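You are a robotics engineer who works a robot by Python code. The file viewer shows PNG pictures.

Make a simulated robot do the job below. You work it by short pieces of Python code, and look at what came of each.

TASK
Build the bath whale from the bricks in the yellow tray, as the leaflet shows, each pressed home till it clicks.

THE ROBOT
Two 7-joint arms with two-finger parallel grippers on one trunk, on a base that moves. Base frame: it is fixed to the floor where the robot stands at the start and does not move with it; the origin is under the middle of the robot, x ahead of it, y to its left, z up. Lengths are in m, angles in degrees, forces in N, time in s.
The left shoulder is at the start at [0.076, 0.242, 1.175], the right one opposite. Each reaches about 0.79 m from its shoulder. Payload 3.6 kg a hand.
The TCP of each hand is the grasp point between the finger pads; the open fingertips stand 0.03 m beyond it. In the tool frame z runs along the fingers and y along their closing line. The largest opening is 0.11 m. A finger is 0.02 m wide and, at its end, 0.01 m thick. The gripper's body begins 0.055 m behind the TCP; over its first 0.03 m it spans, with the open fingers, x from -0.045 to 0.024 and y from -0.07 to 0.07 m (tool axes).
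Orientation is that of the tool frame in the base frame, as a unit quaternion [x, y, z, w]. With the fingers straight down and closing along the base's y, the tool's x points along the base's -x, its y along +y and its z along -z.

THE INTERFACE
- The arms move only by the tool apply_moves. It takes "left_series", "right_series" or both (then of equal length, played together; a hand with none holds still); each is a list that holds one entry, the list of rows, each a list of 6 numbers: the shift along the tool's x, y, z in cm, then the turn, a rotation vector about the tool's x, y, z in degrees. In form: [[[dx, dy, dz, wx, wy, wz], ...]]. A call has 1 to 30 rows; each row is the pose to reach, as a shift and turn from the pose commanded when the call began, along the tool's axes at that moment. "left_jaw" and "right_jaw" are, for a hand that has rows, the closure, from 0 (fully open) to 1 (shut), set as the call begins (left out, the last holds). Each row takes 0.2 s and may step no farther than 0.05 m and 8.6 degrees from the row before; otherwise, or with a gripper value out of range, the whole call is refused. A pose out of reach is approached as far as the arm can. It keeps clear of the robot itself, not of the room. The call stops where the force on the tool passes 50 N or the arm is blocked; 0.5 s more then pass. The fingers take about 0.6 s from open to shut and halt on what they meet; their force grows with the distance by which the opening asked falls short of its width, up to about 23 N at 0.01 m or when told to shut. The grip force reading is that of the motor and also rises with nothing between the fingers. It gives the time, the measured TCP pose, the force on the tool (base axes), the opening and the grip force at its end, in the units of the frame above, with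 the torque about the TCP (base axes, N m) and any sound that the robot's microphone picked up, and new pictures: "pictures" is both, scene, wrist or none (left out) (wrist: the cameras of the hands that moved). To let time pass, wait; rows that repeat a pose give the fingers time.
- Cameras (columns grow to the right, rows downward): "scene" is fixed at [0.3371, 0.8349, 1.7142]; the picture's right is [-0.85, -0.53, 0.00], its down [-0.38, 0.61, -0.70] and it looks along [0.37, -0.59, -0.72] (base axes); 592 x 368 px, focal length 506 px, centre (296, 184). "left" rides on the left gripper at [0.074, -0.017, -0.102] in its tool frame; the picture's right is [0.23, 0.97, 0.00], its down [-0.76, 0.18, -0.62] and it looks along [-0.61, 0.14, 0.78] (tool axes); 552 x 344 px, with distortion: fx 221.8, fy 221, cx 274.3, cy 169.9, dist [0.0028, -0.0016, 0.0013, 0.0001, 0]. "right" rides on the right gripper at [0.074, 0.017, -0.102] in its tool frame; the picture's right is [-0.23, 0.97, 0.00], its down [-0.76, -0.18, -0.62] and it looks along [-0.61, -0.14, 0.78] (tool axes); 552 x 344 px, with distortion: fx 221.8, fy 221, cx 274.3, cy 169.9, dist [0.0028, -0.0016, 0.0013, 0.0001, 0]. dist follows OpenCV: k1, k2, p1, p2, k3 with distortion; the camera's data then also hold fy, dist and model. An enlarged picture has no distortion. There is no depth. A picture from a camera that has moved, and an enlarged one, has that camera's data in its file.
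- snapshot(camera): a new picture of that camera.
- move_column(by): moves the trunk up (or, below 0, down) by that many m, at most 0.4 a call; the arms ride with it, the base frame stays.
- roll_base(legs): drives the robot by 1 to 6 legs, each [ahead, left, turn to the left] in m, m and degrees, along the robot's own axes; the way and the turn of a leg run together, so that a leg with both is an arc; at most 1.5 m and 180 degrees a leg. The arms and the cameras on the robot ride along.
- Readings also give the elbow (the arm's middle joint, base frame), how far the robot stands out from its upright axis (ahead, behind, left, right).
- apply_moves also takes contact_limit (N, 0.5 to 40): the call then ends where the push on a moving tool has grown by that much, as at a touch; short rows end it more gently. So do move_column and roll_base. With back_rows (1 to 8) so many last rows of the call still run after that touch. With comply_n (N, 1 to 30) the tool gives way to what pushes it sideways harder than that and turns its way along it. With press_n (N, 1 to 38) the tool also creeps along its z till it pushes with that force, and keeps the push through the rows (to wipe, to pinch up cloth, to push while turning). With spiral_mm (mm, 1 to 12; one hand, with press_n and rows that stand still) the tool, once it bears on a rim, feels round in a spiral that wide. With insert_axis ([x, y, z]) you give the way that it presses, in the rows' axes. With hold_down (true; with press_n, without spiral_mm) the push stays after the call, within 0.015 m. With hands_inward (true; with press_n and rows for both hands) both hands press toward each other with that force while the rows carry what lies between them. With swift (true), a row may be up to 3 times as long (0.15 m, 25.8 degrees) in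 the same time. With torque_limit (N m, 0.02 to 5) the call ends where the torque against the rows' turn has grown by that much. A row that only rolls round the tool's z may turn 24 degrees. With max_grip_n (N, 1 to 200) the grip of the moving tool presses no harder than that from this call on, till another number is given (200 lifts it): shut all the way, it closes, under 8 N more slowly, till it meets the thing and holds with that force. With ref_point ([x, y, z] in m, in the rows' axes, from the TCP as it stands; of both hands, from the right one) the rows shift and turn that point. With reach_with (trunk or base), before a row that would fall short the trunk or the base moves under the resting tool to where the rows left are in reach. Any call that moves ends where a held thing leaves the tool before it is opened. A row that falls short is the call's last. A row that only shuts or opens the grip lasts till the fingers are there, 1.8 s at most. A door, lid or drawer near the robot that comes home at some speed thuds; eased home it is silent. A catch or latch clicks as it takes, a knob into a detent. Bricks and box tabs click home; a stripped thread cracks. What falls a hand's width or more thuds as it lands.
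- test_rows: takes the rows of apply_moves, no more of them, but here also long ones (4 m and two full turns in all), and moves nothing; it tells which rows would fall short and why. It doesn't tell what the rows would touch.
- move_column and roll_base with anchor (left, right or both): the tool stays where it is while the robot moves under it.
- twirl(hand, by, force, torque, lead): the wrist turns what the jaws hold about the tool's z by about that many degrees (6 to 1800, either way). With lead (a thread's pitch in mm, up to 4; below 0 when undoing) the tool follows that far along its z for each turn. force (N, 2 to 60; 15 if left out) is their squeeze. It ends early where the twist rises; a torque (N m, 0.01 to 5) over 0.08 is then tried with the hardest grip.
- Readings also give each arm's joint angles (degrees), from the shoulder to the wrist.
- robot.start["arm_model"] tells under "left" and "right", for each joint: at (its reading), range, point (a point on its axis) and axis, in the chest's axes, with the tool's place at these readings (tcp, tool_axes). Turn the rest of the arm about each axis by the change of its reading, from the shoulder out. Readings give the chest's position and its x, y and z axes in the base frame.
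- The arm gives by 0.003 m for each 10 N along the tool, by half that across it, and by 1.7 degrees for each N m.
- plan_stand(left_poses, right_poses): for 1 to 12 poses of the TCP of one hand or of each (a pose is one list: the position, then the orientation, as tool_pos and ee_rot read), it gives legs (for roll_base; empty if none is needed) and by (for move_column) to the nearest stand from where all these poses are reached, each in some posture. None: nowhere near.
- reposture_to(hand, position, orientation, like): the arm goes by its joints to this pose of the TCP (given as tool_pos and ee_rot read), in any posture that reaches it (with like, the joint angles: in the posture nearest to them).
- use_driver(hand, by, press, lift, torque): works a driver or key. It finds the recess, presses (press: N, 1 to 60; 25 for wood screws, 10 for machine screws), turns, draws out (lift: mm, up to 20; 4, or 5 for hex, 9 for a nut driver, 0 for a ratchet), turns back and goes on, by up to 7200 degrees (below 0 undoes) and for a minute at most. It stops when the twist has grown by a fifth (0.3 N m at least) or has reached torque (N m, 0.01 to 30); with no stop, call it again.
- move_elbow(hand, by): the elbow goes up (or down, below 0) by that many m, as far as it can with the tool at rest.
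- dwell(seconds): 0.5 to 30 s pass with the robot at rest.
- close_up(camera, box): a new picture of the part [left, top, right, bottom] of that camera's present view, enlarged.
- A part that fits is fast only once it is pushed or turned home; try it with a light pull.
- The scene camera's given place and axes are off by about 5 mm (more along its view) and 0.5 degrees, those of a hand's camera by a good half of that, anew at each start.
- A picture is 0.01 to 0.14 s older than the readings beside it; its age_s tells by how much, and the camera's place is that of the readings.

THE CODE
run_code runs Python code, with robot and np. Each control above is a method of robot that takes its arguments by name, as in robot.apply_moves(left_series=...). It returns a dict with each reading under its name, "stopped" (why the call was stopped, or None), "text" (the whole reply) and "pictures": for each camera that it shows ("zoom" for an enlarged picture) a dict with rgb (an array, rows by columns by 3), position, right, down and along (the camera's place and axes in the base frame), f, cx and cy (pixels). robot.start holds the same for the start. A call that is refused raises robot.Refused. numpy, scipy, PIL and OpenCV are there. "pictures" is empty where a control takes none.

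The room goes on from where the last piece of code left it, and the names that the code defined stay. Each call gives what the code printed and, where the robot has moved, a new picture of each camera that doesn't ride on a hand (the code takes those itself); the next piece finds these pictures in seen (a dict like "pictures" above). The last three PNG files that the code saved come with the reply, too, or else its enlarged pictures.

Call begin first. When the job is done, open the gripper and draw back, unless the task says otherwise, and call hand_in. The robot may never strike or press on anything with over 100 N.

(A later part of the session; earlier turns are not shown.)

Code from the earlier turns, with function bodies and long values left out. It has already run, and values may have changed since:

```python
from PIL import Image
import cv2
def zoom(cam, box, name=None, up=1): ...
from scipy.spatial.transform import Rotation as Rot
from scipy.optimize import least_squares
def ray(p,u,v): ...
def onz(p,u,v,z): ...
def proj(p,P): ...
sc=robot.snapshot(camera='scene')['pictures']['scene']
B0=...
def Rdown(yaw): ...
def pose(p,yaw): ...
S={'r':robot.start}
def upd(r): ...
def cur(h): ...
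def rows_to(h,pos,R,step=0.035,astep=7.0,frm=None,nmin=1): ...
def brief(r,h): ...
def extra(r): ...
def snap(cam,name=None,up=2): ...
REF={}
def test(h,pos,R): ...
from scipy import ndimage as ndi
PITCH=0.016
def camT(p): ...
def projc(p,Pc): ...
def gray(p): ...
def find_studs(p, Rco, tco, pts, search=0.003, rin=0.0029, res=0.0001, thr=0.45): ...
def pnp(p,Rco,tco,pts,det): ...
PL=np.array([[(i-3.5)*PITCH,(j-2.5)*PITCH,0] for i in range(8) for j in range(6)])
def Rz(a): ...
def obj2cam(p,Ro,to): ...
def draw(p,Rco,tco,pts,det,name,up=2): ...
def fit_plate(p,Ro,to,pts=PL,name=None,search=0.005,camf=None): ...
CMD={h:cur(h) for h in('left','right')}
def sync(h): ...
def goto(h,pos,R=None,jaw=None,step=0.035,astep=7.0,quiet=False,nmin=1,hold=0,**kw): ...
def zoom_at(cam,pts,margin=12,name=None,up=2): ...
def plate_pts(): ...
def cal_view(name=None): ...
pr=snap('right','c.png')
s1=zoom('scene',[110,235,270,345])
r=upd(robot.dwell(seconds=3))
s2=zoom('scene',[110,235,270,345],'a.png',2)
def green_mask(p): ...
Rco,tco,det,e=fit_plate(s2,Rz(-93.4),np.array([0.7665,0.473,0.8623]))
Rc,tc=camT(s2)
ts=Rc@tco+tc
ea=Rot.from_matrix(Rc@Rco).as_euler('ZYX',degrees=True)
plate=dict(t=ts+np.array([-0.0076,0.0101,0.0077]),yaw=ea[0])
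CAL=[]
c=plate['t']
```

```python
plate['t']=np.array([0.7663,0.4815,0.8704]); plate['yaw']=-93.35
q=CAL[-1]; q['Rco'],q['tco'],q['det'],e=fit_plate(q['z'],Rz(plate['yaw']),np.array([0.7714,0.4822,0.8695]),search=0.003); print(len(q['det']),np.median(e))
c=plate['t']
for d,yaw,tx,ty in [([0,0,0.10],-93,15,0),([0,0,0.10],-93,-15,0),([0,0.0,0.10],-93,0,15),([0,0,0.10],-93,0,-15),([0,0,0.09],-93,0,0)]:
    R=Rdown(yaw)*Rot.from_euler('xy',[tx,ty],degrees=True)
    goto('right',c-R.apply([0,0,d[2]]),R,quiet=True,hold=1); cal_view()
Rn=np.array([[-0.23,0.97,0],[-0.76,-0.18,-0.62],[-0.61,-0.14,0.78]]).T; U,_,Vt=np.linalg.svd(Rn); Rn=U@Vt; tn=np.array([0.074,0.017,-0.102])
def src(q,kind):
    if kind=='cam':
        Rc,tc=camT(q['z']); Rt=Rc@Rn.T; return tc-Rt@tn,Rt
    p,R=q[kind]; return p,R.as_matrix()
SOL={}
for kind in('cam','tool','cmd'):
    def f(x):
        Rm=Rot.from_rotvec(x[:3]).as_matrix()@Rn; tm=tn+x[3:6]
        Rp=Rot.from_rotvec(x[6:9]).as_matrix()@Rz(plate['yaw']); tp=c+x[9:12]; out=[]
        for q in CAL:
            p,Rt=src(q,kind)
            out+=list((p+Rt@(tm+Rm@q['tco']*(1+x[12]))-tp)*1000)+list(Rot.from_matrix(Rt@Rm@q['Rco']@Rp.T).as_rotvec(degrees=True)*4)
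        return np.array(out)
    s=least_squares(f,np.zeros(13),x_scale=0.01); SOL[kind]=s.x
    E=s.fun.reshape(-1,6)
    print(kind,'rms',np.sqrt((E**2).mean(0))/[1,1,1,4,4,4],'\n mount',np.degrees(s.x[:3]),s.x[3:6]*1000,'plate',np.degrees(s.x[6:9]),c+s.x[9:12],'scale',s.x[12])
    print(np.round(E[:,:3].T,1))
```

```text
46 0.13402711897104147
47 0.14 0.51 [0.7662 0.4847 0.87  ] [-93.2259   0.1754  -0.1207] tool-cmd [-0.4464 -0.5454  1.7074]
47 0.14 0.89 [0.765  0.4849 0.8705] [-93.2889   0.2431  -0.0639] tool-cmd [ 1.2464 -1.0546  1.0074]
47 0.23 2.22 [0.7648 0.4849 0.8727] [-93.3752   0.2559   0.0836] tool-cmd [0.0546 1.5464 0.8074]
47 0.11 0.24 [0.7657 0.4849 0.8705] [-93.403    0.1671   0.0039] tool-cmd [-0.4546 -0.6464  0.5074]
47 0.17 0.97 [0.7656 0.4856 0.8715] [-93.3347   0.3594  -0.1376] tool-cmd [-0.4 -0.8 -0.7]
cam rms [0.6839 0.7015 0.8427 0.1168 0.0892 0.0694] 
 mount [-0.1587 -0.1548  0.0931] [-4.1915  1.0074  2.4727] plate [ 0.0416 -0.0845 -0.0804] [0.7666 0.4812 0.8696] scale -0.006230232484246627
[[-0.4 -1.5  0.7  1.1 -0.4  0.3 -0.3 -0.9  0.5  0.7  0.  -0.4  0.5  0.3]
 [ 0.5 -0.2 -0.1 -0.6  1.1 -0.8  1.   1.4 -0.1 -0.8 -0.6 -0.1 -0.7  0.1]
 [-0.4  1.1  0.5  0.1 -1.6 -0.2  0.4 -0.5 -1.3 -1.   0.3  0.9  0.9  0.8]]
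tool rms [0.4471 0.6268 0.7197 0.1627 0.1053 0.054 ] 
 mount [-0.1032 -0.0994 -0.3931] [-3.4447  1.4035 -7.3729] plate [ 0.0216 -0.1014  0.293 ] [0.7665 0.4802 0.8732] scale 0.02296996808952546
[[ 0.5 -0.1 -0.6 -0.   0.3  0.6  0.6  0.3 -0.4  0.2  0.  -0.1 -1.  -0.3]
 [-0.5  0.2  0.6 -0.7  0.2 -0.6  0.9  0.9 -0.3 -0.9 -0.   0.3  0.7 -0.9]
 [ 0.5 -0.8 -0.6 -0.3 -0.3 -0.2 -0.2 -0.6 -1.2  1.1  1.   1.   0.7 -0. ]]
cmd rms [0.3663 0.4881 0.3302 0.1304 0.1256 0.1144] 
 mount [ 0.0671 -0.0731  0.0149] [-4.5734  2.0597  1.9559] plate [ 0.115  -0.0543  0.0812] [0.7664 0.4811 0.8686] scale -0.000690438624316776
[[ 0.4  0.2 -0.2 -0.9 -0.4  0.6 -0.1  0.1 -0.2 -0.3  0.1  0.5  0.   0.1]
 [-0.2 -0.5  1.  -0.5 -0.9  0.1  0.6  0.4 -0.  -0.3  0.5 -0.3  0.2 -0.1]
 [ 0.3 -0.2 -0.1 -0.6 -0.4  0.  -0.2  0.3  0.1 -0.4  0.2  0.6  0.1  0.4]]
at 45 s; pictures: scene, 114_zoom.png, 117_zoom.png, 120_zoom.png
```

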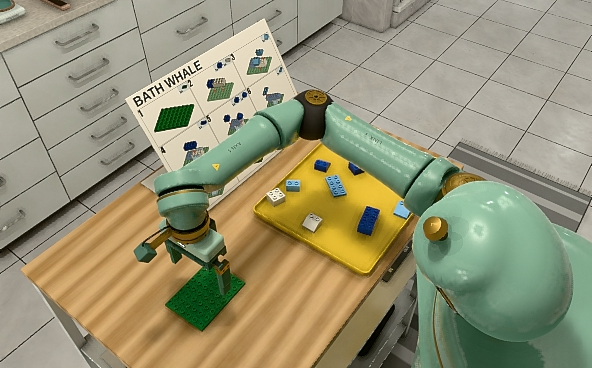

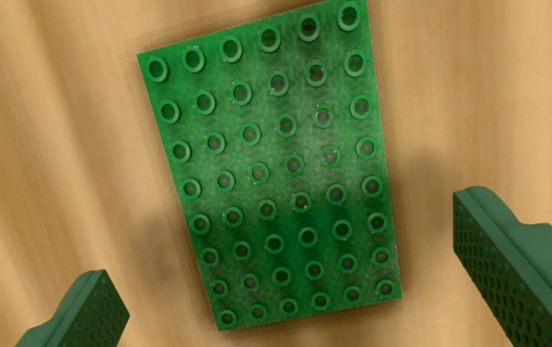

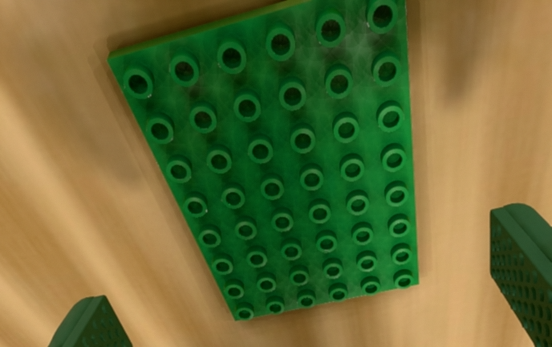

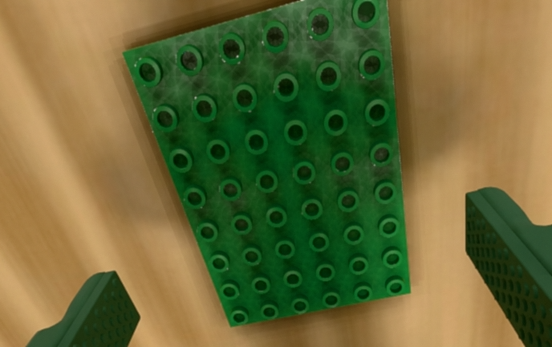

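```python
for kind in('cam','tool','cmd'):
    s=least_squares(lambda x:f(np.r_[x,0]),np.zeros(12),x_scale=0.01); SOL[kind]=s.x
    print(kind,np.degrees(s.x[:3]),s.x[3:6]*1000,'plate',np.degrees(s.x[6:9]),c+s.x[9:12])
x=(SOL['cam']+SOL['cmd'])/2
RM=Rot.from_rotvec(x[:3]).as_matrix()@Rn; TM=tn+x[3:6]
plate=dict(t=c+x[9:12],yaw=plate['yaw']+np.degrees(x[8])); print(plate)
def wcam(cmd=None):
    p,R=cmd if cmd is not None else CMD['right']; Rt=R.as_matrix(); return Rt@RM,p+Rt@TM
SOFF=plate['t']-ts; print(SOFF)
def scam(p):
    Rc,tc=camT(p); return Rc,tc+SOFF
def grid(nx,ny): return np.array([[(i-(nx-1)/2)*PITCH,(j-(ny-1)/2)*PITCH,0] for i in range(nx) for j in range(ny)])
SLOPE=np.array([[-0.008,-0.008,0],[-0.008,0.008,0]])
def model(n): return SLOPE if 'slope' in n else grid(4,2) if ('24' in n or 'plate' in n) else grid(2,2)
def fit4(p,camf,pts,t,yaw,freez=False,search=0.004,name=None,thr=0.45):
    Rc,tc=camf; x=np.r_[t,yaw].astype(float)
    for s_ in(search,0.002,0.001):
        det=find_studs(p,Rc.T@Rz(x[3]),Rc.T@(x[:3]-tc),pts,s_,thr=thr)
        if len(det)<2: print('few studs',len(det)); return x,det,np.array([9.])
        P=np.array([pts[d[0]] for d in det]); U=np.array([d[1] for d in det]); z0=x[2]
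        def g(y):
            t_=np.array([y[0],y[1],y[2] if freez else z0]); return (projc(p,(P@Rz(y[3]).T+t_-tc)@Rc)-U).ravel()
        s=least_squares(g,x,x_scale=[.001,.001,.001,1],loss='soft_l1',f_scale=0.5); x=s.x
        if not freez: x[2]=z0
    if name: draw(p,Rc.T@Rz(x[3]),Rc.T@(x[:3]-tc),pts,det,name)
    return x,det,np.linalg.norm(s.fun.reshape(-1,2),axis=1)
def coarse(p,camf,pts,t,rng=0.02,yaws=np.arange(0,360,3)):
    # search place and turn of a stud pattern on the plane z=t[2]
    Rc,tc=camf; res=0.00025; n=int((rng+0.035)/res)
    Y,X=np.mgrid[-n:n+1,-n:n+1]*res
    uv=projc(p,(np.stack([X+t[0],Y+t[1],np.full_like(X,t[2])],-1)-tc)@Rc)
    I=ndi.map_coordinates(gray(p),[uv[...,1],uv[...,0]],order=1,mode='nearest').astype(np.float32)
    h=int(0.0046/res); yy,xx=np.mgrid[-h:h+1,-h:h+1]*res; rr=np.hypot(xx,yy)
    T=np.tanh((rr-0.0029)/0.0003).astype(np.float32); M=((rr<0.0043)&(rr>0.0016)).astype(np.float32)
    I=I+np.random.RandomState(0).randn(*I.shape).astype(np.float32)*0.03
    C=np.pad(np.clip(np.nan_to_num(cv2.matchTemplate(I,T,cv2.TM_CCOEFF_NORMED,mask=M)),-1,1),h)
    m=int(rng/res); best=(-9,)
    for a in yaws:
        Q=np.round((pts@Rz(a).T)[:,:2]/res).astype(int)
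        A=sum(C[n+q[1]-m:n+q[1]+m+1,n+q[0]-m:n+q[0]+m+1] for q in Q)/len(Q)
        iy,ix=np.unravel_index(A.argmax(),A.shape)
        if A.max()>best[0]: best=(A.max(),np.array([t[0]+(ix-m)*res,t[1]+(iy-m)*res,t[2]]),a)
    return best
BR={}
for n,(u,v) in B0.items():
    zt=0.875 if n=='lb_plate' else 0.885
    t0=onz(sc,u,v,zt-SOFF[2]-0.004)+SOFF; t0[2]=zt
    b=coarse(REF[n],scam(REF[n]),model(n),t0,rng=0.016,yaws=np.arange(0,360 if 'slope' in n else 180 if len(model(n))==8 else 90,3))
    x,det,e=fit4(REF[n],scam(REF[n]),model(n),b[1],b[2],freez=len(model(n))==8,search=0.002)
    BR[n]=x; print(n,'%.2f'%b[0],x,len(det),'%.2f'%e.max())
```

```text
cam [-0.1587 -0.1547  0.0936] [-3.7627  1.1262  1.234 ] plate [ 0.0417 -0.0845 -0.0809] [0.7666 0.4812 0.8696]
tool [-0.1032 -0.0994 -0.3927] [-5.027   0.9769 -2.8048] plate [ 0.0217 -0.1015  0.2927] [0.7664 0.4802 0.8732]
cmd [ 0.0671 -0.0731  0.0149] [-4.526   2.0732  1.8187] plate [ 0.115  -0.0543  0.0812] [0.7664 0.4811 0.8686]
{'t': array([0.7665, 0.4811, 0.8691]), 'yaw': np.float64(-93.34983536522445)}
[-0.0033  0.0105  0.0063]
w24 0.81 [ 0.6878 -0.0633  0.8847 55.2604] 8 0.09
db_slope 0.90 [ 0.7477  0.0647  0.885  97.9006] 2 0.02
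db22a 0.92 [ 0.6736  0.0134  0.885  57.0705] 4 0.11
db22b 0.90 [ 0.6147 -0.0144  0.885  25.4329] 4 0.04
lb22 0.89 [ 0.5392 -0.006   0.885  82.6847] 4 0.11
lb_slopeA 0.91 [ 0.5234  0.0836  0.885  91.2107] 2 0.04
db24 0.91 [ 0.5753  0.1515  0.8845 98.8623] 8 0.09
w_slope 0.85 [ 0.6768  0.2231  0.885  84.7941] 2 0.05
lb_plate 0.88 [  0.6901   0.0906   0.8709 137.532 ] 8 0.11
lb_slopeB 0.90 [  0.7675   0.1579   0.885  119.1276] 2 0.01
w22 0.85 [ 0.7862  0.201   0.885  66.7794] 4 0.12
at 45 s; pictures: none, as the robot has not moved
```

```python
def flip(x):
    d=np.array([np.cos(np.radians(x[3])),np.sin(np.radians(x[3])),0]); return np.r_[x[:3]-0.016*d,x[3]+180]
BR['db_slope']=flip(BR['db_slope']); BR['lb_slopeB']=flip(BR['lb_slopeB'])
def jaw(w): return float(np.clip(1-w/0.11,0,1))
def boxpts(x,n):
    m=model(n); hx=0.032 if len(m)==8 else 0.016
    return np.array([[a*hx,b*0.016,z_] for a in(-1,1) for b in(-1,1) for z_ in(0,-0.024)])@Rz(x[3]).T+x[:3]
def look_brick(n,name='a.png',freez=False,rng=0.008):
    x=BR[n]
    z=zoom_at('right',boxpts(x,n),margin=22)
    cf=wcam()
    b=coarse(z,cf,model(n),x[:3],rng=rng,yaws=x[3]+np.arange(-9,10,1.5))
    y,det,e=fit4(z,cf,model(n),b[1],b[2],freez=freez,search=0.002,name=name)
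    print(n,'score %.2f'%b[0],y,'change',(y-x)*[1000,1000,1000,1],len(det),'err %.2f'%e.max())
    return y
x=BR['w24']
goto('right',[0.7665,0.4815,1.0],-93.35,quiet=True)
print(test('right',[x[0],x[1],0.96],x[3]-180))
goto('right',[x[0],x[1],1.0],x[3]-180,jaw=jaw(0.052))
goto('right',[x[0],x[1],0.945],hold=1)
y=look_brick('w24',freez=True)
print(S['r']['text'])
```

```text
every row is in reach
right t 49.2 pos [ 0.6884 -0.0645  1.0023] yaw -124.72 tilt [-0.    0.26] F [-0.6, 0.1, 0.1] T [0.01, 0.02, 0.01] w 0.0522 gf 0.1 stop None
   >> right joints allow a turn about the tool's z of: [290.0, -80.0]
right t 50.8 pos [ 0.6888 -0.0646  0.9467] yaw -124.87 tilt [-0.1  -0.31] F [-0.1, -0.1, -0.3] T [0.01, -0.01, 0.02] w 0.0522 gf 0.0 stop None
   >> right joints allow a turn about the tool's z of: [280.0, -90.0]
w24 score 0.90 [ 0.6879 -0.0615  0.8836 55.3606] change [ 0.0426  1.7441 -1.0633  0.1001] 8 err 0.17
time_s: 50.8
left_tool_pos: [0.3949, 0.8193, 1.0683]
left_ee_rot: [-0.213, 0.977, 0.004, 0.002]
left_ft_force: [-0.1, 1.0, -0.2]
left_ft_torque: [-0.03, 0.02, -0.01]
left_grip_width: 0.1099
left_grip_force: 0.1
left_joint angles: [164.4, 66.9, -124.6, 132.0, 159.6, -115.2, 97.1]
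left_elbow: [0.1675, 0.9693, 1.2147]
right_tool_pos: [0.6888, -0.0646, 0.9467]
right_ee_rot: [0.887, 0.463, -0.002, 0.002]
right_ft_force: [-0.1, -0.1, -0.3]
right_ft_torque: [0.01, -0.01, 0.02]
right_grip_width: 0.0522
right_grip_force: 0.0
right_joint angles: [106.2, 117.0, -85.7, 101.3, -132.2, 121.4, -88.0]
right_elbow: [0.4248, -0.069, 1.0936]
right joints allow a turn about the tool's z of: [280.0, -90.0]
trunk travel left (down, up): [-0.213, 0.55]
robot x, y, heading: [0.2117, 0.4238, 24.5]
stands out: [0.387, 0.318, 0.591, 0.7]
chest position: [0.269, 0.445, 1.1067]
chest axes: [[0.8877, 0.4077, -0.2139], [-0.4173, 0.9088, 0.0001], [0.1945, 0.0892, 0.9768]]
at 51 s; pictures: scene, a.png
```

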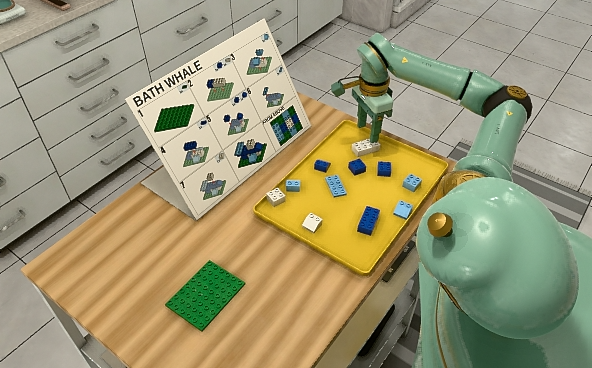

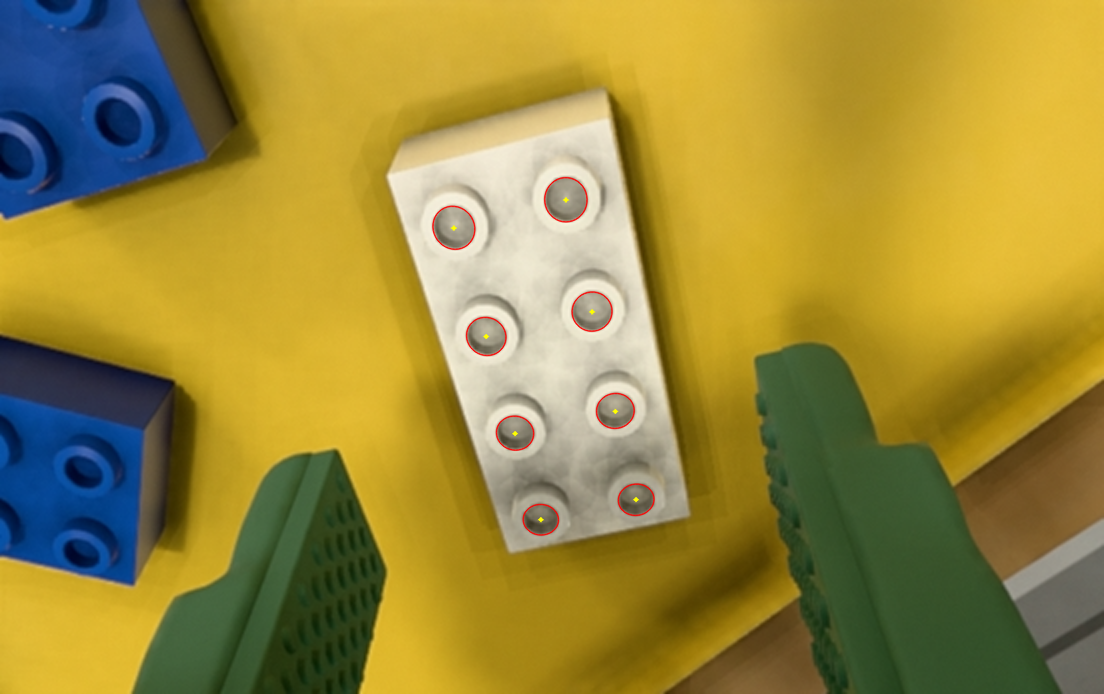

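```python
zz=zoom_at('right',boxpts(BR['w24'],'w24'),margin=22)
def tool_ray(p,u,v): 
    d=RM@np.array([(u-p['cx'])/p['f'],(v-p['cy'])/p['f'],1]); return TM,d
for (u,v),yy in [((757,356),0.0261),((335,450),-0.0261),((386,572),-0.0261)]:
    o,d=tool_ray(zz,u/2,v/2); print((o+d*(yy-o[1])/d[1])*1000,(o+d*(0.03-o[2])/d[2])*1000)
BR['w24']=y
x=y
goto('right',[x[0],x[1],0.915],x[3]-180,hold=1)
y=look_brick('w24',freez=True)
```

```text
[20.1734 26.1     9.9965] [11.1771 27.4581 30.    ]
[ 11.5132 -26.1     29.2277] [ 11.1658 -26.3662  30.    ]
[ -7.6817 -26.1     29.6871] [ -7.8682 -26.2075  30.    ]
right t 51.6 pos [ 0.6894 -0.0611  0.9171] yaw -124.82 tilt [-0.25 -0.26] F [-0.2, -0.9, -0.3] T [0.0, 0.02, 0.02] w 0.0522 gf 0.2 stop None
   >> right joints allow a turn about the tool's z of: [280.0, -90.0]
w24 score 0.88 [ 0.6882 -0.0629  0.882  55.3586] change [ 0.3789 -1.3238 -1.6363 -0.0019] 8 err 0.24
at 52 s; pictures: scene, a.png
```

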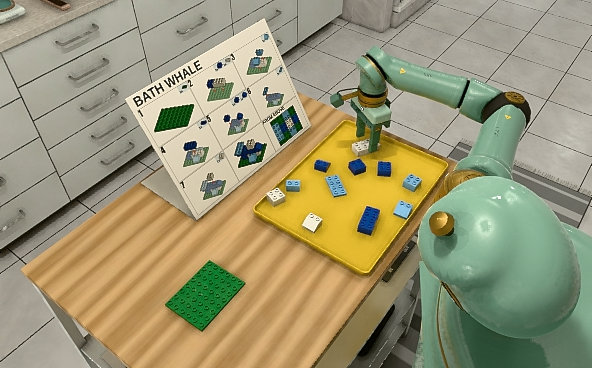

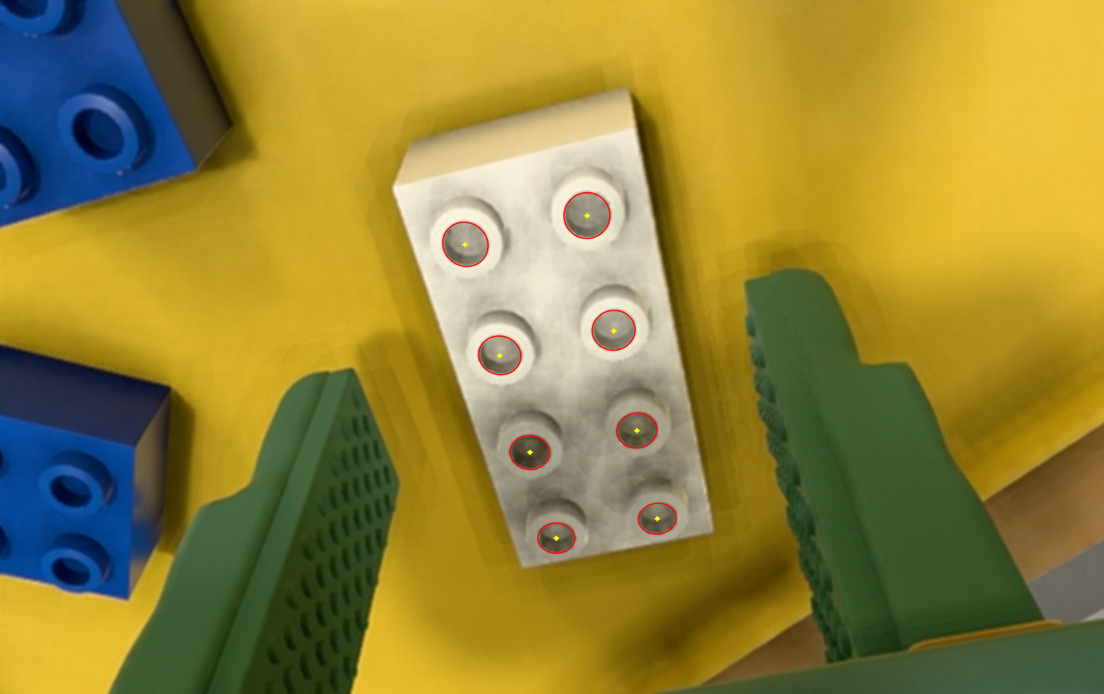

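```python
PADC=np.array([0.0016,0.0005,0])
def setjaw(w,n=1,**kw):
    r=upd(robot.apply_moves(right_series=[[[0,0,0,0,0,0]]*n],right_jaw=(1.0 if w<=0 else jaw(w)),**kw)); brief(r,'right'); extra(r); return r
FLIP=np.diag([1.,-1,-1])
HELD={}
def in_hand(n,Rtb,ttb,name='a.png',full=False):
    # brick pose in the tool frame; Rtb,ttb first guess
    pts=model(n); hx=0.032 if len(pts)==8 else 0.016
    box=np.array([[a*hx,b*0.016,z_] for a in(-1,1) for b in(-1,1) for z_ in(0,-0.024)])@Rtb.T+ttb
    p,R=CMD['right']
    z=zoom_at('right',R.apply(box)+p,margin=14)
    # work in a frame with z up: tool frame flipped
    cf=(FLIP@RM,FLIP@TM); Rb=FLIP@Rtb; yaw=np.degrees(np.arctan2(Rb[1,0],Rb[0,0]))
    y,det,e=fit4(z,cf,pts,FLIP@ttb,yaw,freez=len(pts)>=4,search=0.003,name=name)
    HELD.update(n=n,R=FLIP@Rz(y[3]),t=FLIP@y[:3],z=z,det=det)
    print('in hand',n,HELD['t']*1000,'yaw %.2f'%y[3],len(det),'err %.2f'%e.max())
    if len(det)>=4:
        Rco,tco,e=pnp(z,RM.T@HELD['R'],RM.T@(HELD['t']-TM),pts,det)
        print('   6dof',(TM+RM@tco)*1000,Rot.from_matrix(FLIP@RM@Rco).as_euler('ZYX',degrees=True),'err %.2f'%e.max())
def grasp(n,x,tyaw,dz=0.0137,off=(0,0)):
    R=Rdown(tyaw); c=x[:3]+Rz(x[3])@np.array([off[0],off[1],0])
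    goto('right',c+[0,0,dz]-R.apply(PADC),R,step=0.008,hold=1)
    setjaw(0)
    p,R=CMD['right']
    HELD.update(n=n,R=R.as_matrix().T@Rz(x[3]),t=R.inv().apply(x[:3]-p))
BR['w24']=y
grasp('w24',y,y[3]-180)
in_hand('w24',HELD['R'],HELD['t'])
goto('right',CMD['right'][0]+[0,0,0.06],step=0.015,hold=1)
in_hand('w24',HELD['R'],HELD['t'])
```

```text
right t 52.8 pos [ 0.6867 -0.0653  0.8978] yaw -124.82 tilt [-0.25 -0.26] F [0.1, -0.4, -0.2] T [0.04, 0.0, 0.0] w 0.0522 gf 0.0 stop None
   >> right joints allow a turn about the tool's z of: [280.0, -90.0]
right t 53.8 pos [ 0.6868 -0.0653  0.8976] yaw -124.87 tilt [-0.1  -0.05] F [-0.6, 0.2, -0.1] T [0.02, 0.0, 0.02] w 0.0309 gf 23.2 stop None
   >> right joints allow a turn about the tool's z of: [280.0, -90.0]
in hand w24 [ 1.7916  0.1585 12.9249] yaw -0.34 8 err 0.27
   6dof [ 1.7546  0.1487 12.9909] [-0.3602  0.0626  0.3248] err 0.17
right t 55.3 pos [ 0.6884 -0.0638  0.9578] yaw -124.87 tilt [-0.26 -0.  ] F [-0.6, 0.5, 0.3] T [0.0, 0.02, 0.02] w 0.0309 gf 23.0 stop None
   >> right joints allow a turn about the tool's z of: [280.0, -90.0]
in hand w24 [ 1.7829  0.1834 12.9576] yaw -0.30 8 err 0.27
   6dof [ 1.7197  0.1653 13.0715] [-0.3132  0.1167  0.4062] err 0.27
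at 55 s; pictures: scene, a.png
```

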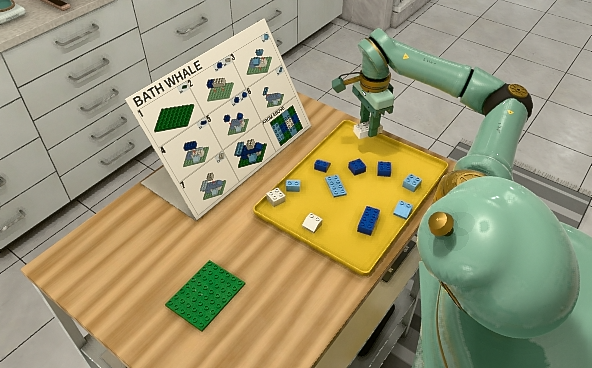

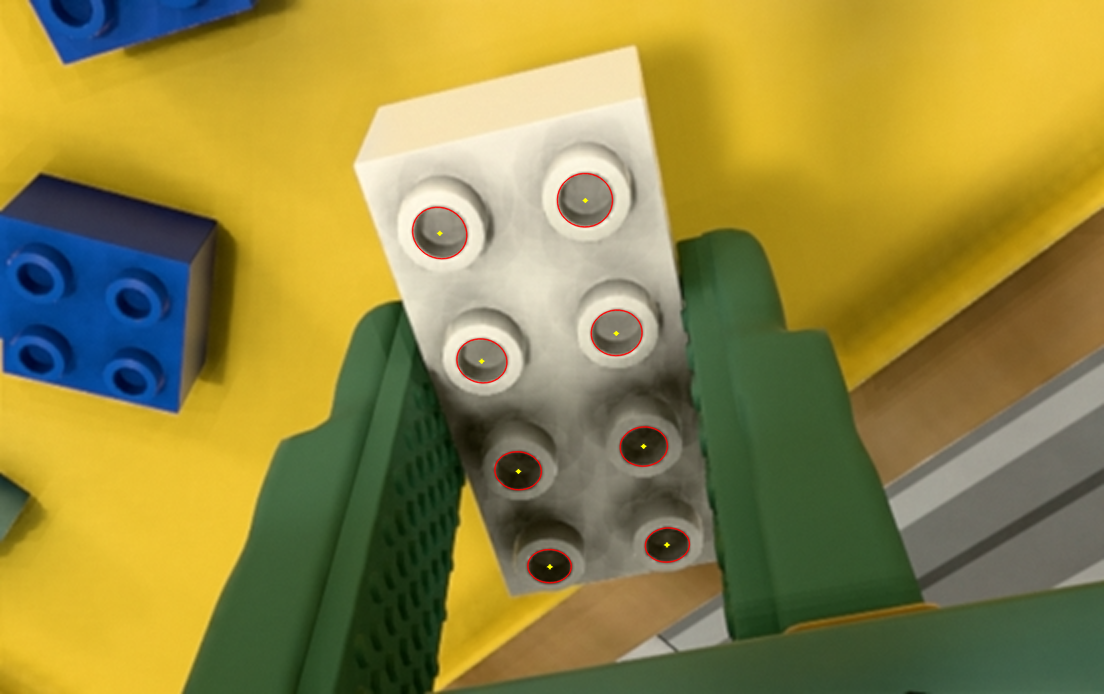

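```python
H=0.0192; SH=0.0046
# name: (X,Y of the middle, stud-top height over the plate's stud tops, yaw in the plate frame)
TGT=dict(w24=(0.016,0,H,0),db22a=(-0.032,0,H,0),lb_slopeA=(0.016,-0.032,H,-90),lb_slopeB=(0.016,0.032,H,90),db24=(0,0,2*H,0),db_slope=(0.048,0,2*H,0),db22b=(-0.048,0,2*H,0),lb_plate=(-0.048,0,2*H+0.0064,90),w22=(0.016,0,3*H,0))
PLACED=[]
def bbox(n,grow=0.0):
    hx=0.032 if len(model(n))==8 else 0.016; h=0.0064 if 'plate' in n else H
    return np.array([[a*(hx+grow),b*(0.016+grow),z_] for a in(-1,1) for b in(-1,1) for z_ in(0,-SH-h)])
def tgt(n):
    X,Y,Z,a=TGT[n]; return Rz(a),np.array([X,Y,Z])
def model_studs():
    P=[(p,None) for p in PL]
    for n in PLACED:
        R,t=tgt(n); P+=[(R@q+t,n) for q in model(n)]
    keep=[]
    for p,own in P:
        cov=False
        for n in PLACED:
            if n==own: continue
            R,t=tgt(n); q=R.T@(p-t); b=bbox(n)
            if abs(q[0])<b[:,0].max() and abs(q[1])<0.016 and b[:,2].min()-0.001<q[2]<-0.001: cov=True
        if not cov: keep.append((p,own))
    return keep
def hull_hit(z,boxc,uv,m):
    h=cv2.convexHull(projc(z,boxc).astype(np.float32)); return cv2.pointPolygonTest(h,(float(uv[0]),float(uv[1])),True)>-m
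def visible(z,Rco,tco,wrist=True):
    boxes=[]
    if wrist:
        w=S['r']['right_grip_width']/2
        tb=[np.array([[a,s*b,c_] for a in(-0.009,0.012) for b in(w,w+0.011) for c_ in(0.03,0.01)]) for s in(-1,1)]
        tb+=[np.array([[a,s*b,c_] for a in(-0.011,0.014) for b in(w,w+0.017) for c_ in(0.012,-0.055)]) for s in(-1,1)]
        if HELD.get('n'): tb.append(bbox(HELD['n'])@HELD['R'].T+HELD['t'])
        boxes=[((b-TM)@RM,None) for b in tb]
    out=[]
    for p,own in model_studs():
        pc=Rco@p+tco; uv=projc(z,pc); m=0.004*z['f']/pc[2]
        if any(hull_hit(z,b,uv,m) for b,_ in boxes): continue
        hid=False
        for n in PLACED:
            R,t=tgt(n)
            if n!=own and t[2]>p[2]+0.001 and hull_hit(z,(bbox(n)@R.T+t)@Rco.T+tco,uv,m): hid=True
        if not hid: out.append(p)
    return np.array(out)
def scene_plate(name=None,search=0.003):
    z=zoom('scene',[int(v) for v in np.r_[proj(sc,plate['t']-SOFF)[0]-[64,52],proj(sc,plate['t']-SOFF)[0]+[64,28+8]]])
    cf=scam(z); Rco,tco=cf[0].T@Rz(plate['yaw']),cf[0].T@(plate['t']-cf[1])
    pts=visible(z,Rco,tco,False)
    x,det,e=fit4(z,cf,pts,plate['t'],plate['yaw'],search=search,name=name,thr=0.75)
    print('scene plate',x,len(det),'of',len(pts),'err %.2f'%np.median(e)); return x
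def see_plate(name='a.png',search=0.003,update=True):
    Rp=Rz(plate['yaw']); allp=np.array([p for p,_ in model_studs()])
    z=zoom_at('right',allp@Rp.T+plate['t'],margin=4)
    Rc,tc=wcam(); Rco,tco=Rc.T@Rp,Rc.T@(plate['t']-tc)
    pts=visible(z,Rco,tco)
    for s in(search,0.0015,0.001):
        det=find_studs(z,Rco,tco,pts,s,thr=0.7); Rco,tco,e=pnp(z,Rco,tco,pts,det)
    det=[d for d,ee in zip(det,e) if ee<0.7]; Rco,tco,e=pnp(z,Rco,tco,pts,det)
    if name: draw(z,Rco,tco,pts,det,name)
    Rw,tw=Rc@Rco,Rc@tco+tc; ea=Rot.from_matrix(Rw).as_euler('ZYX',degrees=True)
    print('plate',tw,ea,len(det),'of',len(pts),'err %.2f %.2f'%(np.median(e),e.max()))
    S['plate']=(Rw,tw); S['pz']=(z,Rco,tco)
    if update: plate.update(t=tw,yaw=ea[0])
    return Rw,tw
def held_in_plate():
    Rw,tw=S['plate']; p,R=CMD['right']; Rt=R.as_matrix(); n=HELD['n']
    Rb=Rw.T@Rt@HELD['R']; tb=Rw.T@(p+Rt@HELD['t']-tw); Rg,tg=tgt(n)
    h=0.0064 if 'plate' in n else H
    foot=tb+Rb@[0,0,-SH-h]-(tg+[0,0,-SH-h])
    print('   held vs target (mm)',foot*1000,'turn ZYX',Rot.from_matrix(Rb@Rg.T).as_euler('ZYX',degrees=True))
def place_pose(up,dxy=(0,0),level=False):
    Rw,tw=S['plate'] if not level else (Rz(plate['yaw']),plate['t']); Rg,tg=tgt(HELD['n'])
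    Rt=Rw@Rg@HELD['R'].T; p=tw+Rw@(tg+[dxy[0],dxy[1],up])-Rt@HELD['t']
    return p,Rot.from_matrix(Rt)
print(scene_plate('b.png'))
print(Rot.from_matrix(FLIP@HELD['R']).as_euler('ZYX',degrees=True))
p,R=place_pose(0.05,level=True); print(p,R.apply([-1,0,0]))
```

```text
scene plate [  0.7664   0.4811   0.8691 -93.4385] 48 of 48 err 0.08
[  0.7664   0.4811   0.8691 -93.4385]
[-0.2973  0.      0.    ]
[0.7658 0.4669 0.9513] [0.0533 0.9986 0.    ]
at 55 s; pictures: b.png
```

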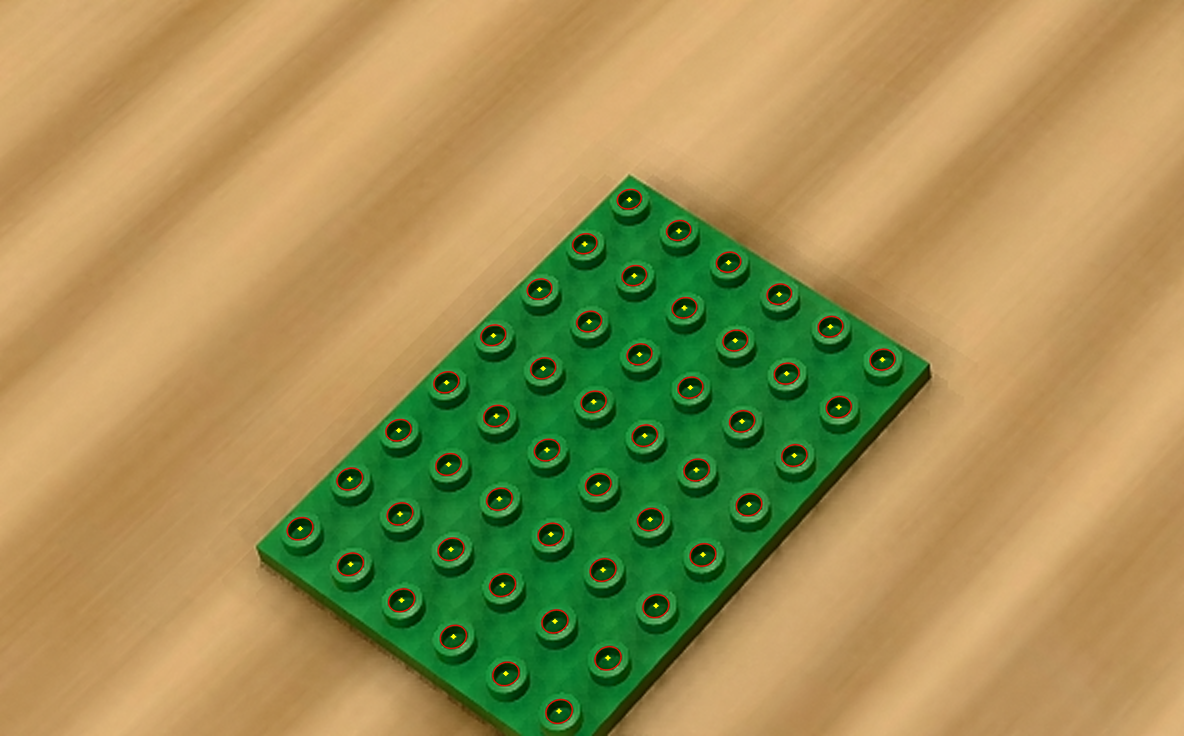

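```python
def tyaw(R): x=R.apply([-1,0,0]); return np.degrees(np.arctan2(x[1],x[0]))
def resym(want):
    n=HELD['n']; opts=[0] if 'slope' in n else [0,180] if len(model(n))==8 else [0,90,180,270]
    R0=HELD['R']; best=None
    for a in opts:
        HELD['R']=R0@Rz(a); d=abs((tyaw(place_pose(0,level=True)[1])-want+180)%360-180)
        if best is None or d<best[0]: best=(d,a)
    HELD['R']=R0@Rz(best[1]); print('resym',best)
resym(-93)
p,R=place_pose(0.05,level=True)
goto('right',[CMD['right'][0][0],CMD['right'][0][1],1.0],quiet=True,step=0.02)
goto('right',[p[0],p[1],1.0],R,step=0.03)
goto('right',p,R,step=0.02,hold=1)
in_hand('w24',HELD['R'],HELD['t'],name='b.png')
see_plate(search=0.004); held_in_plate()
```

```text
resym (np.float64(0.05258527002928304), 180)
right t 61.3 pos [0.7659 0.462  1.0009] yaw -93.24 tilt [-0.24  0.09] F [0.0, -0.1, -0.4] T [0.01, 0.01, 0.01] w 0.0309 gf 22.8 stop None
   >> right joints allow a turn about the tool's z of: [240.0, -130.0]
right t 62.5 pos [0.7656 0.4626 0.9504] yaw -93.24 tilt [-0.24  0.09] F [-1.2, -0.8, -0.7] T [-0.01, 0.0, -0.02] w 0.0309 gf 22.8 stop None
   >> right joints allow a turn about the tool's z of: [230.0, -130.0]
in hand w24 [ 2.0674  0.2696 12.8141] yaw 179.57 8 err 0.22
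   6dof [ 1.9117  0.2237 13.0947] [179.6108  -0.3306  -0.0057] err 0.11
plate [0.7657 0.4824 0.8689] [-93.2627   0.4427   0.0662] 17 of 25 err 0.20 0.69
   held vs target (mm) [ 0.6279  0.9662 50.4432] turn ZYX [-0.2177 -0.443  -0.0645]
at 63 s; pictures: scene, b.png, a.png
```

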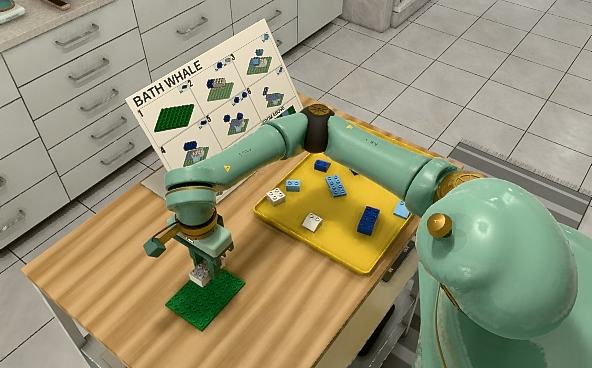

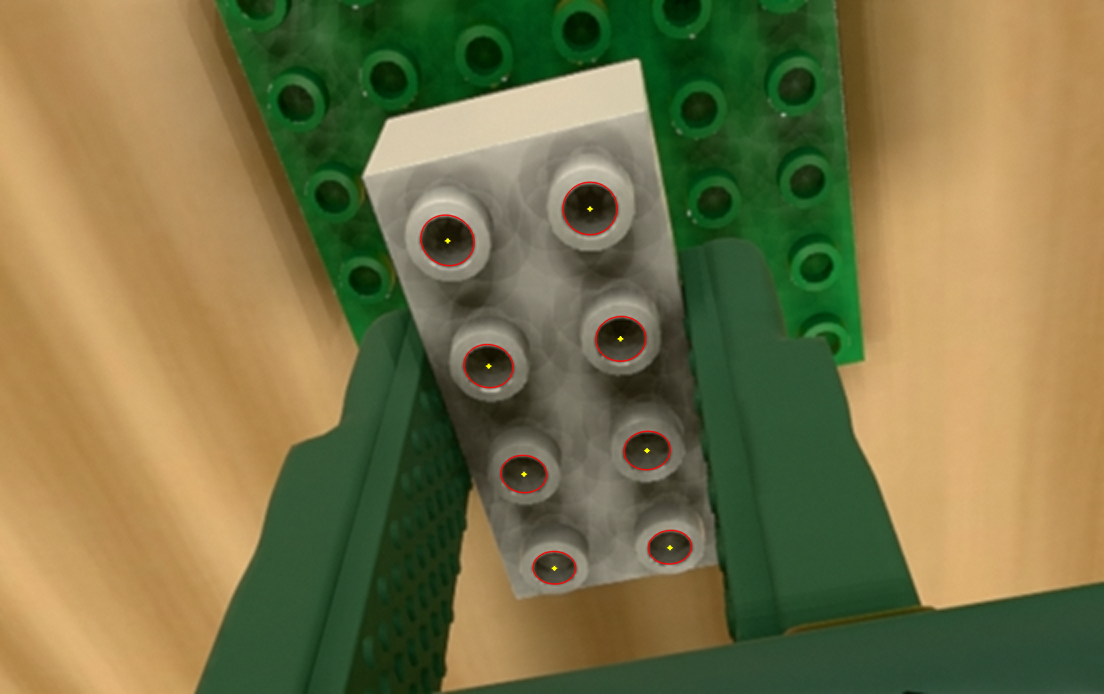

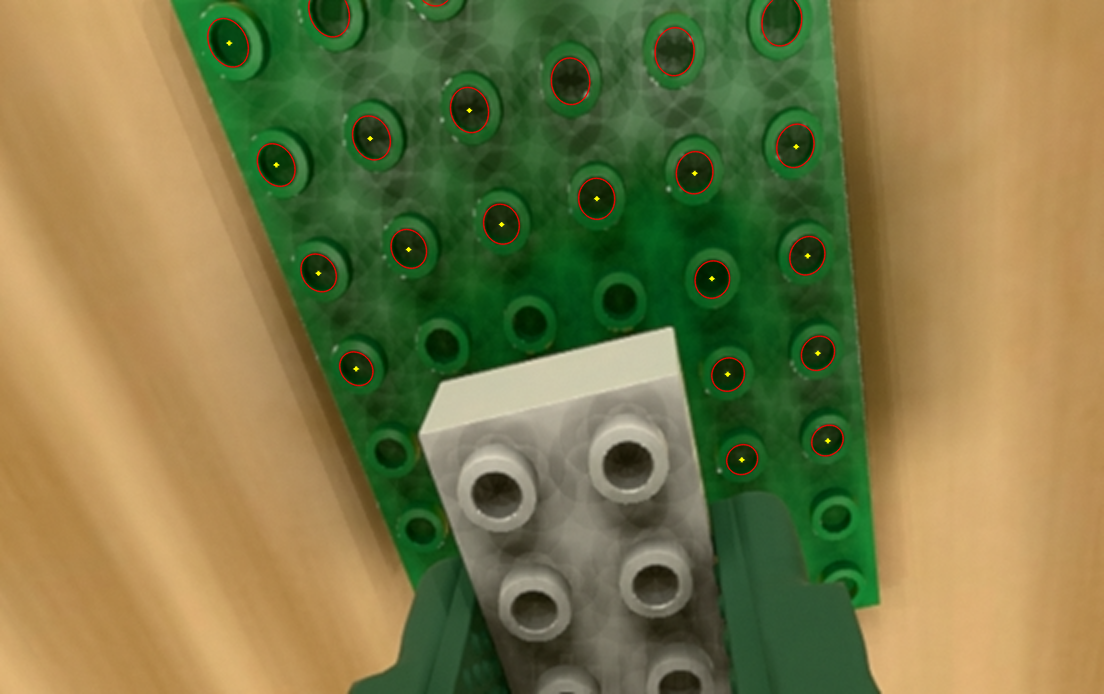

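```python
def overlay(name='b.png',up=2):
    z,Rco,tco=S['pz']; im=cv2.resize(z['rgb'],None,fx=up,fy=up,interpolation=cv2.INTER_CUBIC)
    def box(n,R,t,col):
        hx=0.0319 if len(model(n))==8 else 0.0159; h=0.0064 if 'plate' in n else H
        for z_ in(-SH,-SH-h):
            P=np.array([[hx,.0159,z_],[hx,-.0159,z_],[-hx,-.0159,z_],[-hx,.0159,z_]])@R.T+t
            cv2.polylines(im,[np.round(((projc(z,P)+.5)*up-.5)*16).astype(np.int32)],True,col,1,cv2.LINE_AA,4)
    for n in PLACED:
        R,t=tgt(n); box(n,Rco@R,Rco@t+tco,(255,255,0))
    if HELD.get('n'): box(HELD['n'],RM.T@HELD['R'],RM.T@(HELD['t']-TM),(255,0,0))
    P=np.array([[.0639,.0479,-SH],[.0639,-.0479,-SH],[-.0639,-.0479,-SH],[-.0639,.0479,-SH]])@Rco.T+tco
    cv2.polylines(im,[np.round(((projc(z,P)+.5)*up-.5)*16).astype(np.int32)],True,(255,0,255),1,cv2.LINE_AA,4)
    Image.fromarray(im).save(name)
goto('right',*place_pose(0.012),step=0.012,hold=1,quiet=True)
see_plate(); held_in_plate()
goto('right',*place_pose(0.008),step=0.012,hold=1)
see_plate(); held_in_plate(); overlay()
```

```text
plate [0.7668 0.4819 0.8683] [-93.377    0.9864   0.3063] 15 of 23 err 0.26 0.68
   held vs target (mm) [-0.5509 -1.0492 12.7623] turn ZYX [ 0.1172 -0.543  -0.2421]
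right t 64.5 pos [0.7654 0.4621 0.9078] yaw -93.08 tilt [0.35 0.8 ] F [-0.4, 0.7, -0.6] T [0.05, 0.02, -0.02] w 0.0309 gf 23.4 stop None
   >> right joints allow a turn about the tool's z of: [230.0, -140.0]
plate [0.766  0.4822 0.8686] [-93.448    0.9596   0.1362] 16 of 23 err 0.28 0.60
   held vs target (mm) [0.284  0.8622 7.7168] turn ZYX [0.071  0.027  0.1689]
at 65 s; pictures: scene, a.png, b.png
```

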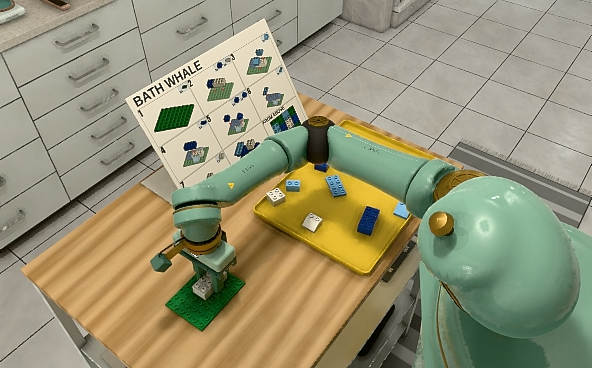

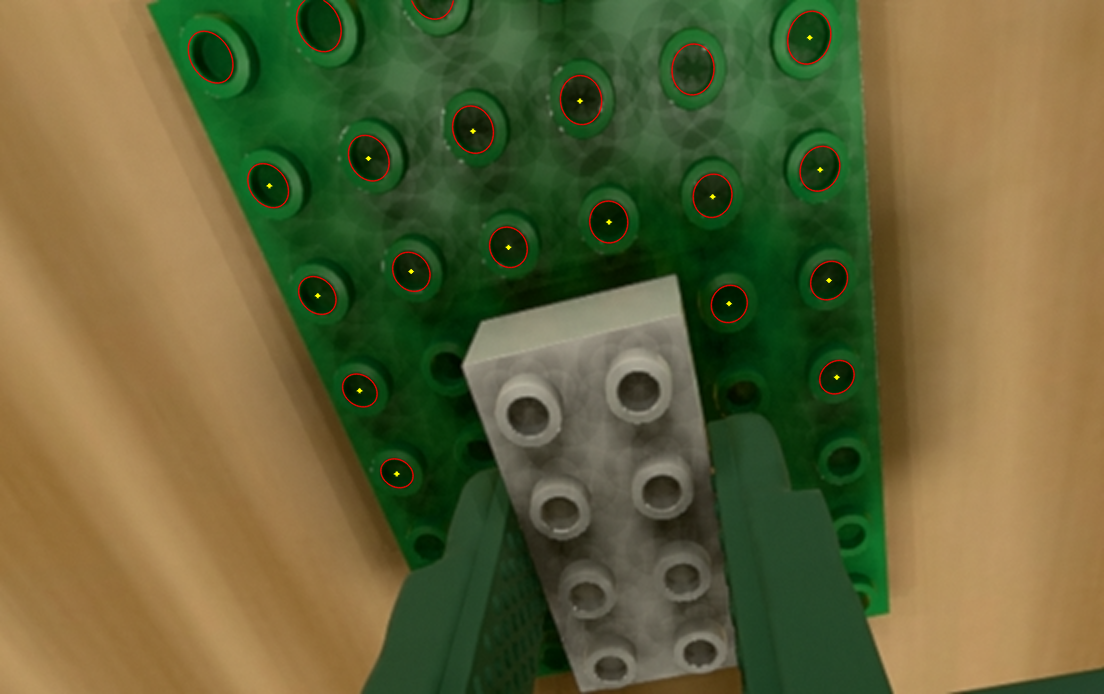

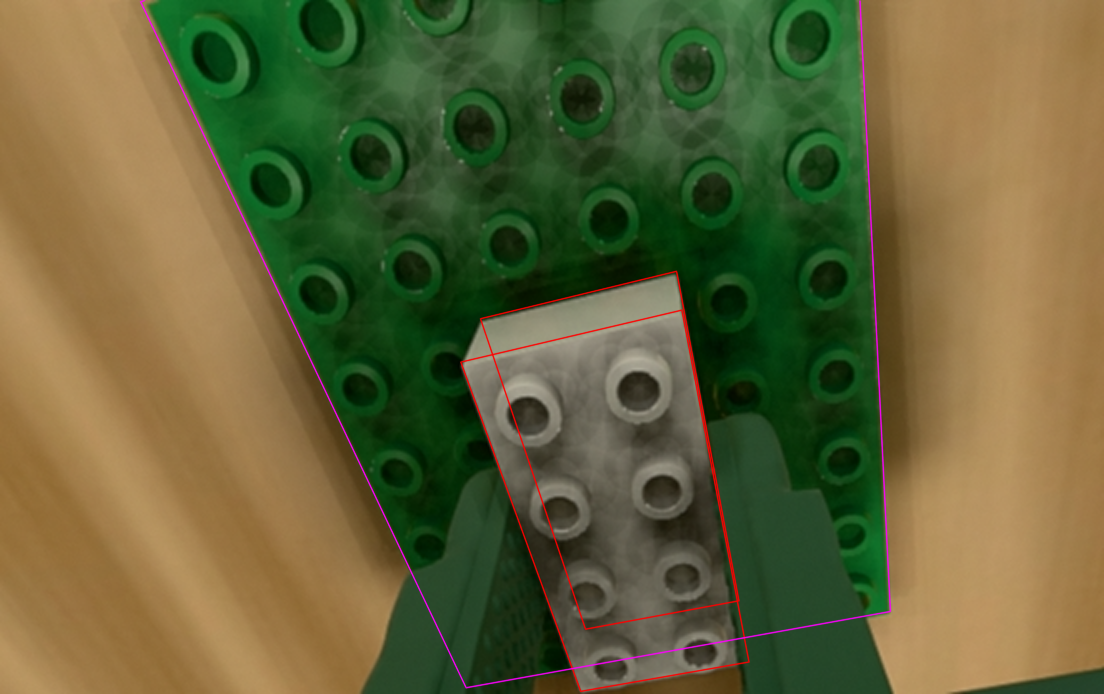

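```python
def see_plate(name='a.png',search=0.003,update=True,thr=0.7):
    Rp=Rz(plate['yaw']); allp=np.array([p for p,_ in model_studs()])
    z=zoom_at('right',allp@Rp.T+plate['t'],margin=4)
    Rc,tc=wcam(); Rco,tco=Rc.T@Rp,Rc.T@(plate['t']-tc)
    pts=visible(z,Rco,tco)
    x,det,e=fit4(z,(Rc,tc),pts,plate['t'],plate['yaw'],freez=True,search=search,name=name,thr=thr)
    Rw,tw=Rz(x[3]),x[:3]
    print('plate',x,len(det),'of',len(pts),'err %.2f %.2f'%(np.median(e),e.max()))
    S['plate']=(Rw,tw); S['pz']=(z,Rc.T@Rw,Rc.T@(tw-tc))
    if update: plate.update(t=tw,yaw=x[3])
    return Rw,tw
plate.update(t=np.array([0.7662,0.4818,0.869]),yaw=-93.35)
goto('right',*place_pose(0.008,level=True),hold=2)
see_plate(); held_in_plate()
goto('right',*place_pose(0.0065),hold=2)
see_plate(); held_in_plate(); overlay()
```

```text
right t 65.2 pos [0.7645 0.463  0.9077] yaw -92.84 tilt [-0.   -0.16] F [-0.2, 0.0, 1.1] T [0.02, 0.01, -0.01] w 0.0309 gf 23.0 stop None
   >> right joints allow a turn about the tool's z of: [230.0, -140.0]
plate [  0.7665   0.482    0.8687 -93.4501] 16 of 23 err 0.23 0.76
   held vs target (mm) [ 0.2005 -0.2868  8.3367] turn ZYX [0.1001 0.     0.    ]
right t 65.9 pos [0.7653 0.4633 0.9073] yaw -92.92 tilt [-0.   -0.16] F [-0.2, 1.2, 0.6] T [0.02, 0.01, -0.05] w 0.0309 gf 22.9 stop None
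   >> right joints allow a turn about the tool's z of: [230.0, -140.0]
plate [  0.7661   0.4812   0.8686 -93.5348] 17 of 23 err 0.35 1.00
   held vs target (mm) [-0.8084  0.4459  6.609 ] turn ZYX [0.0848 0.     0.    ]
at 66 s; pictures: scene, a.png, b.png
```

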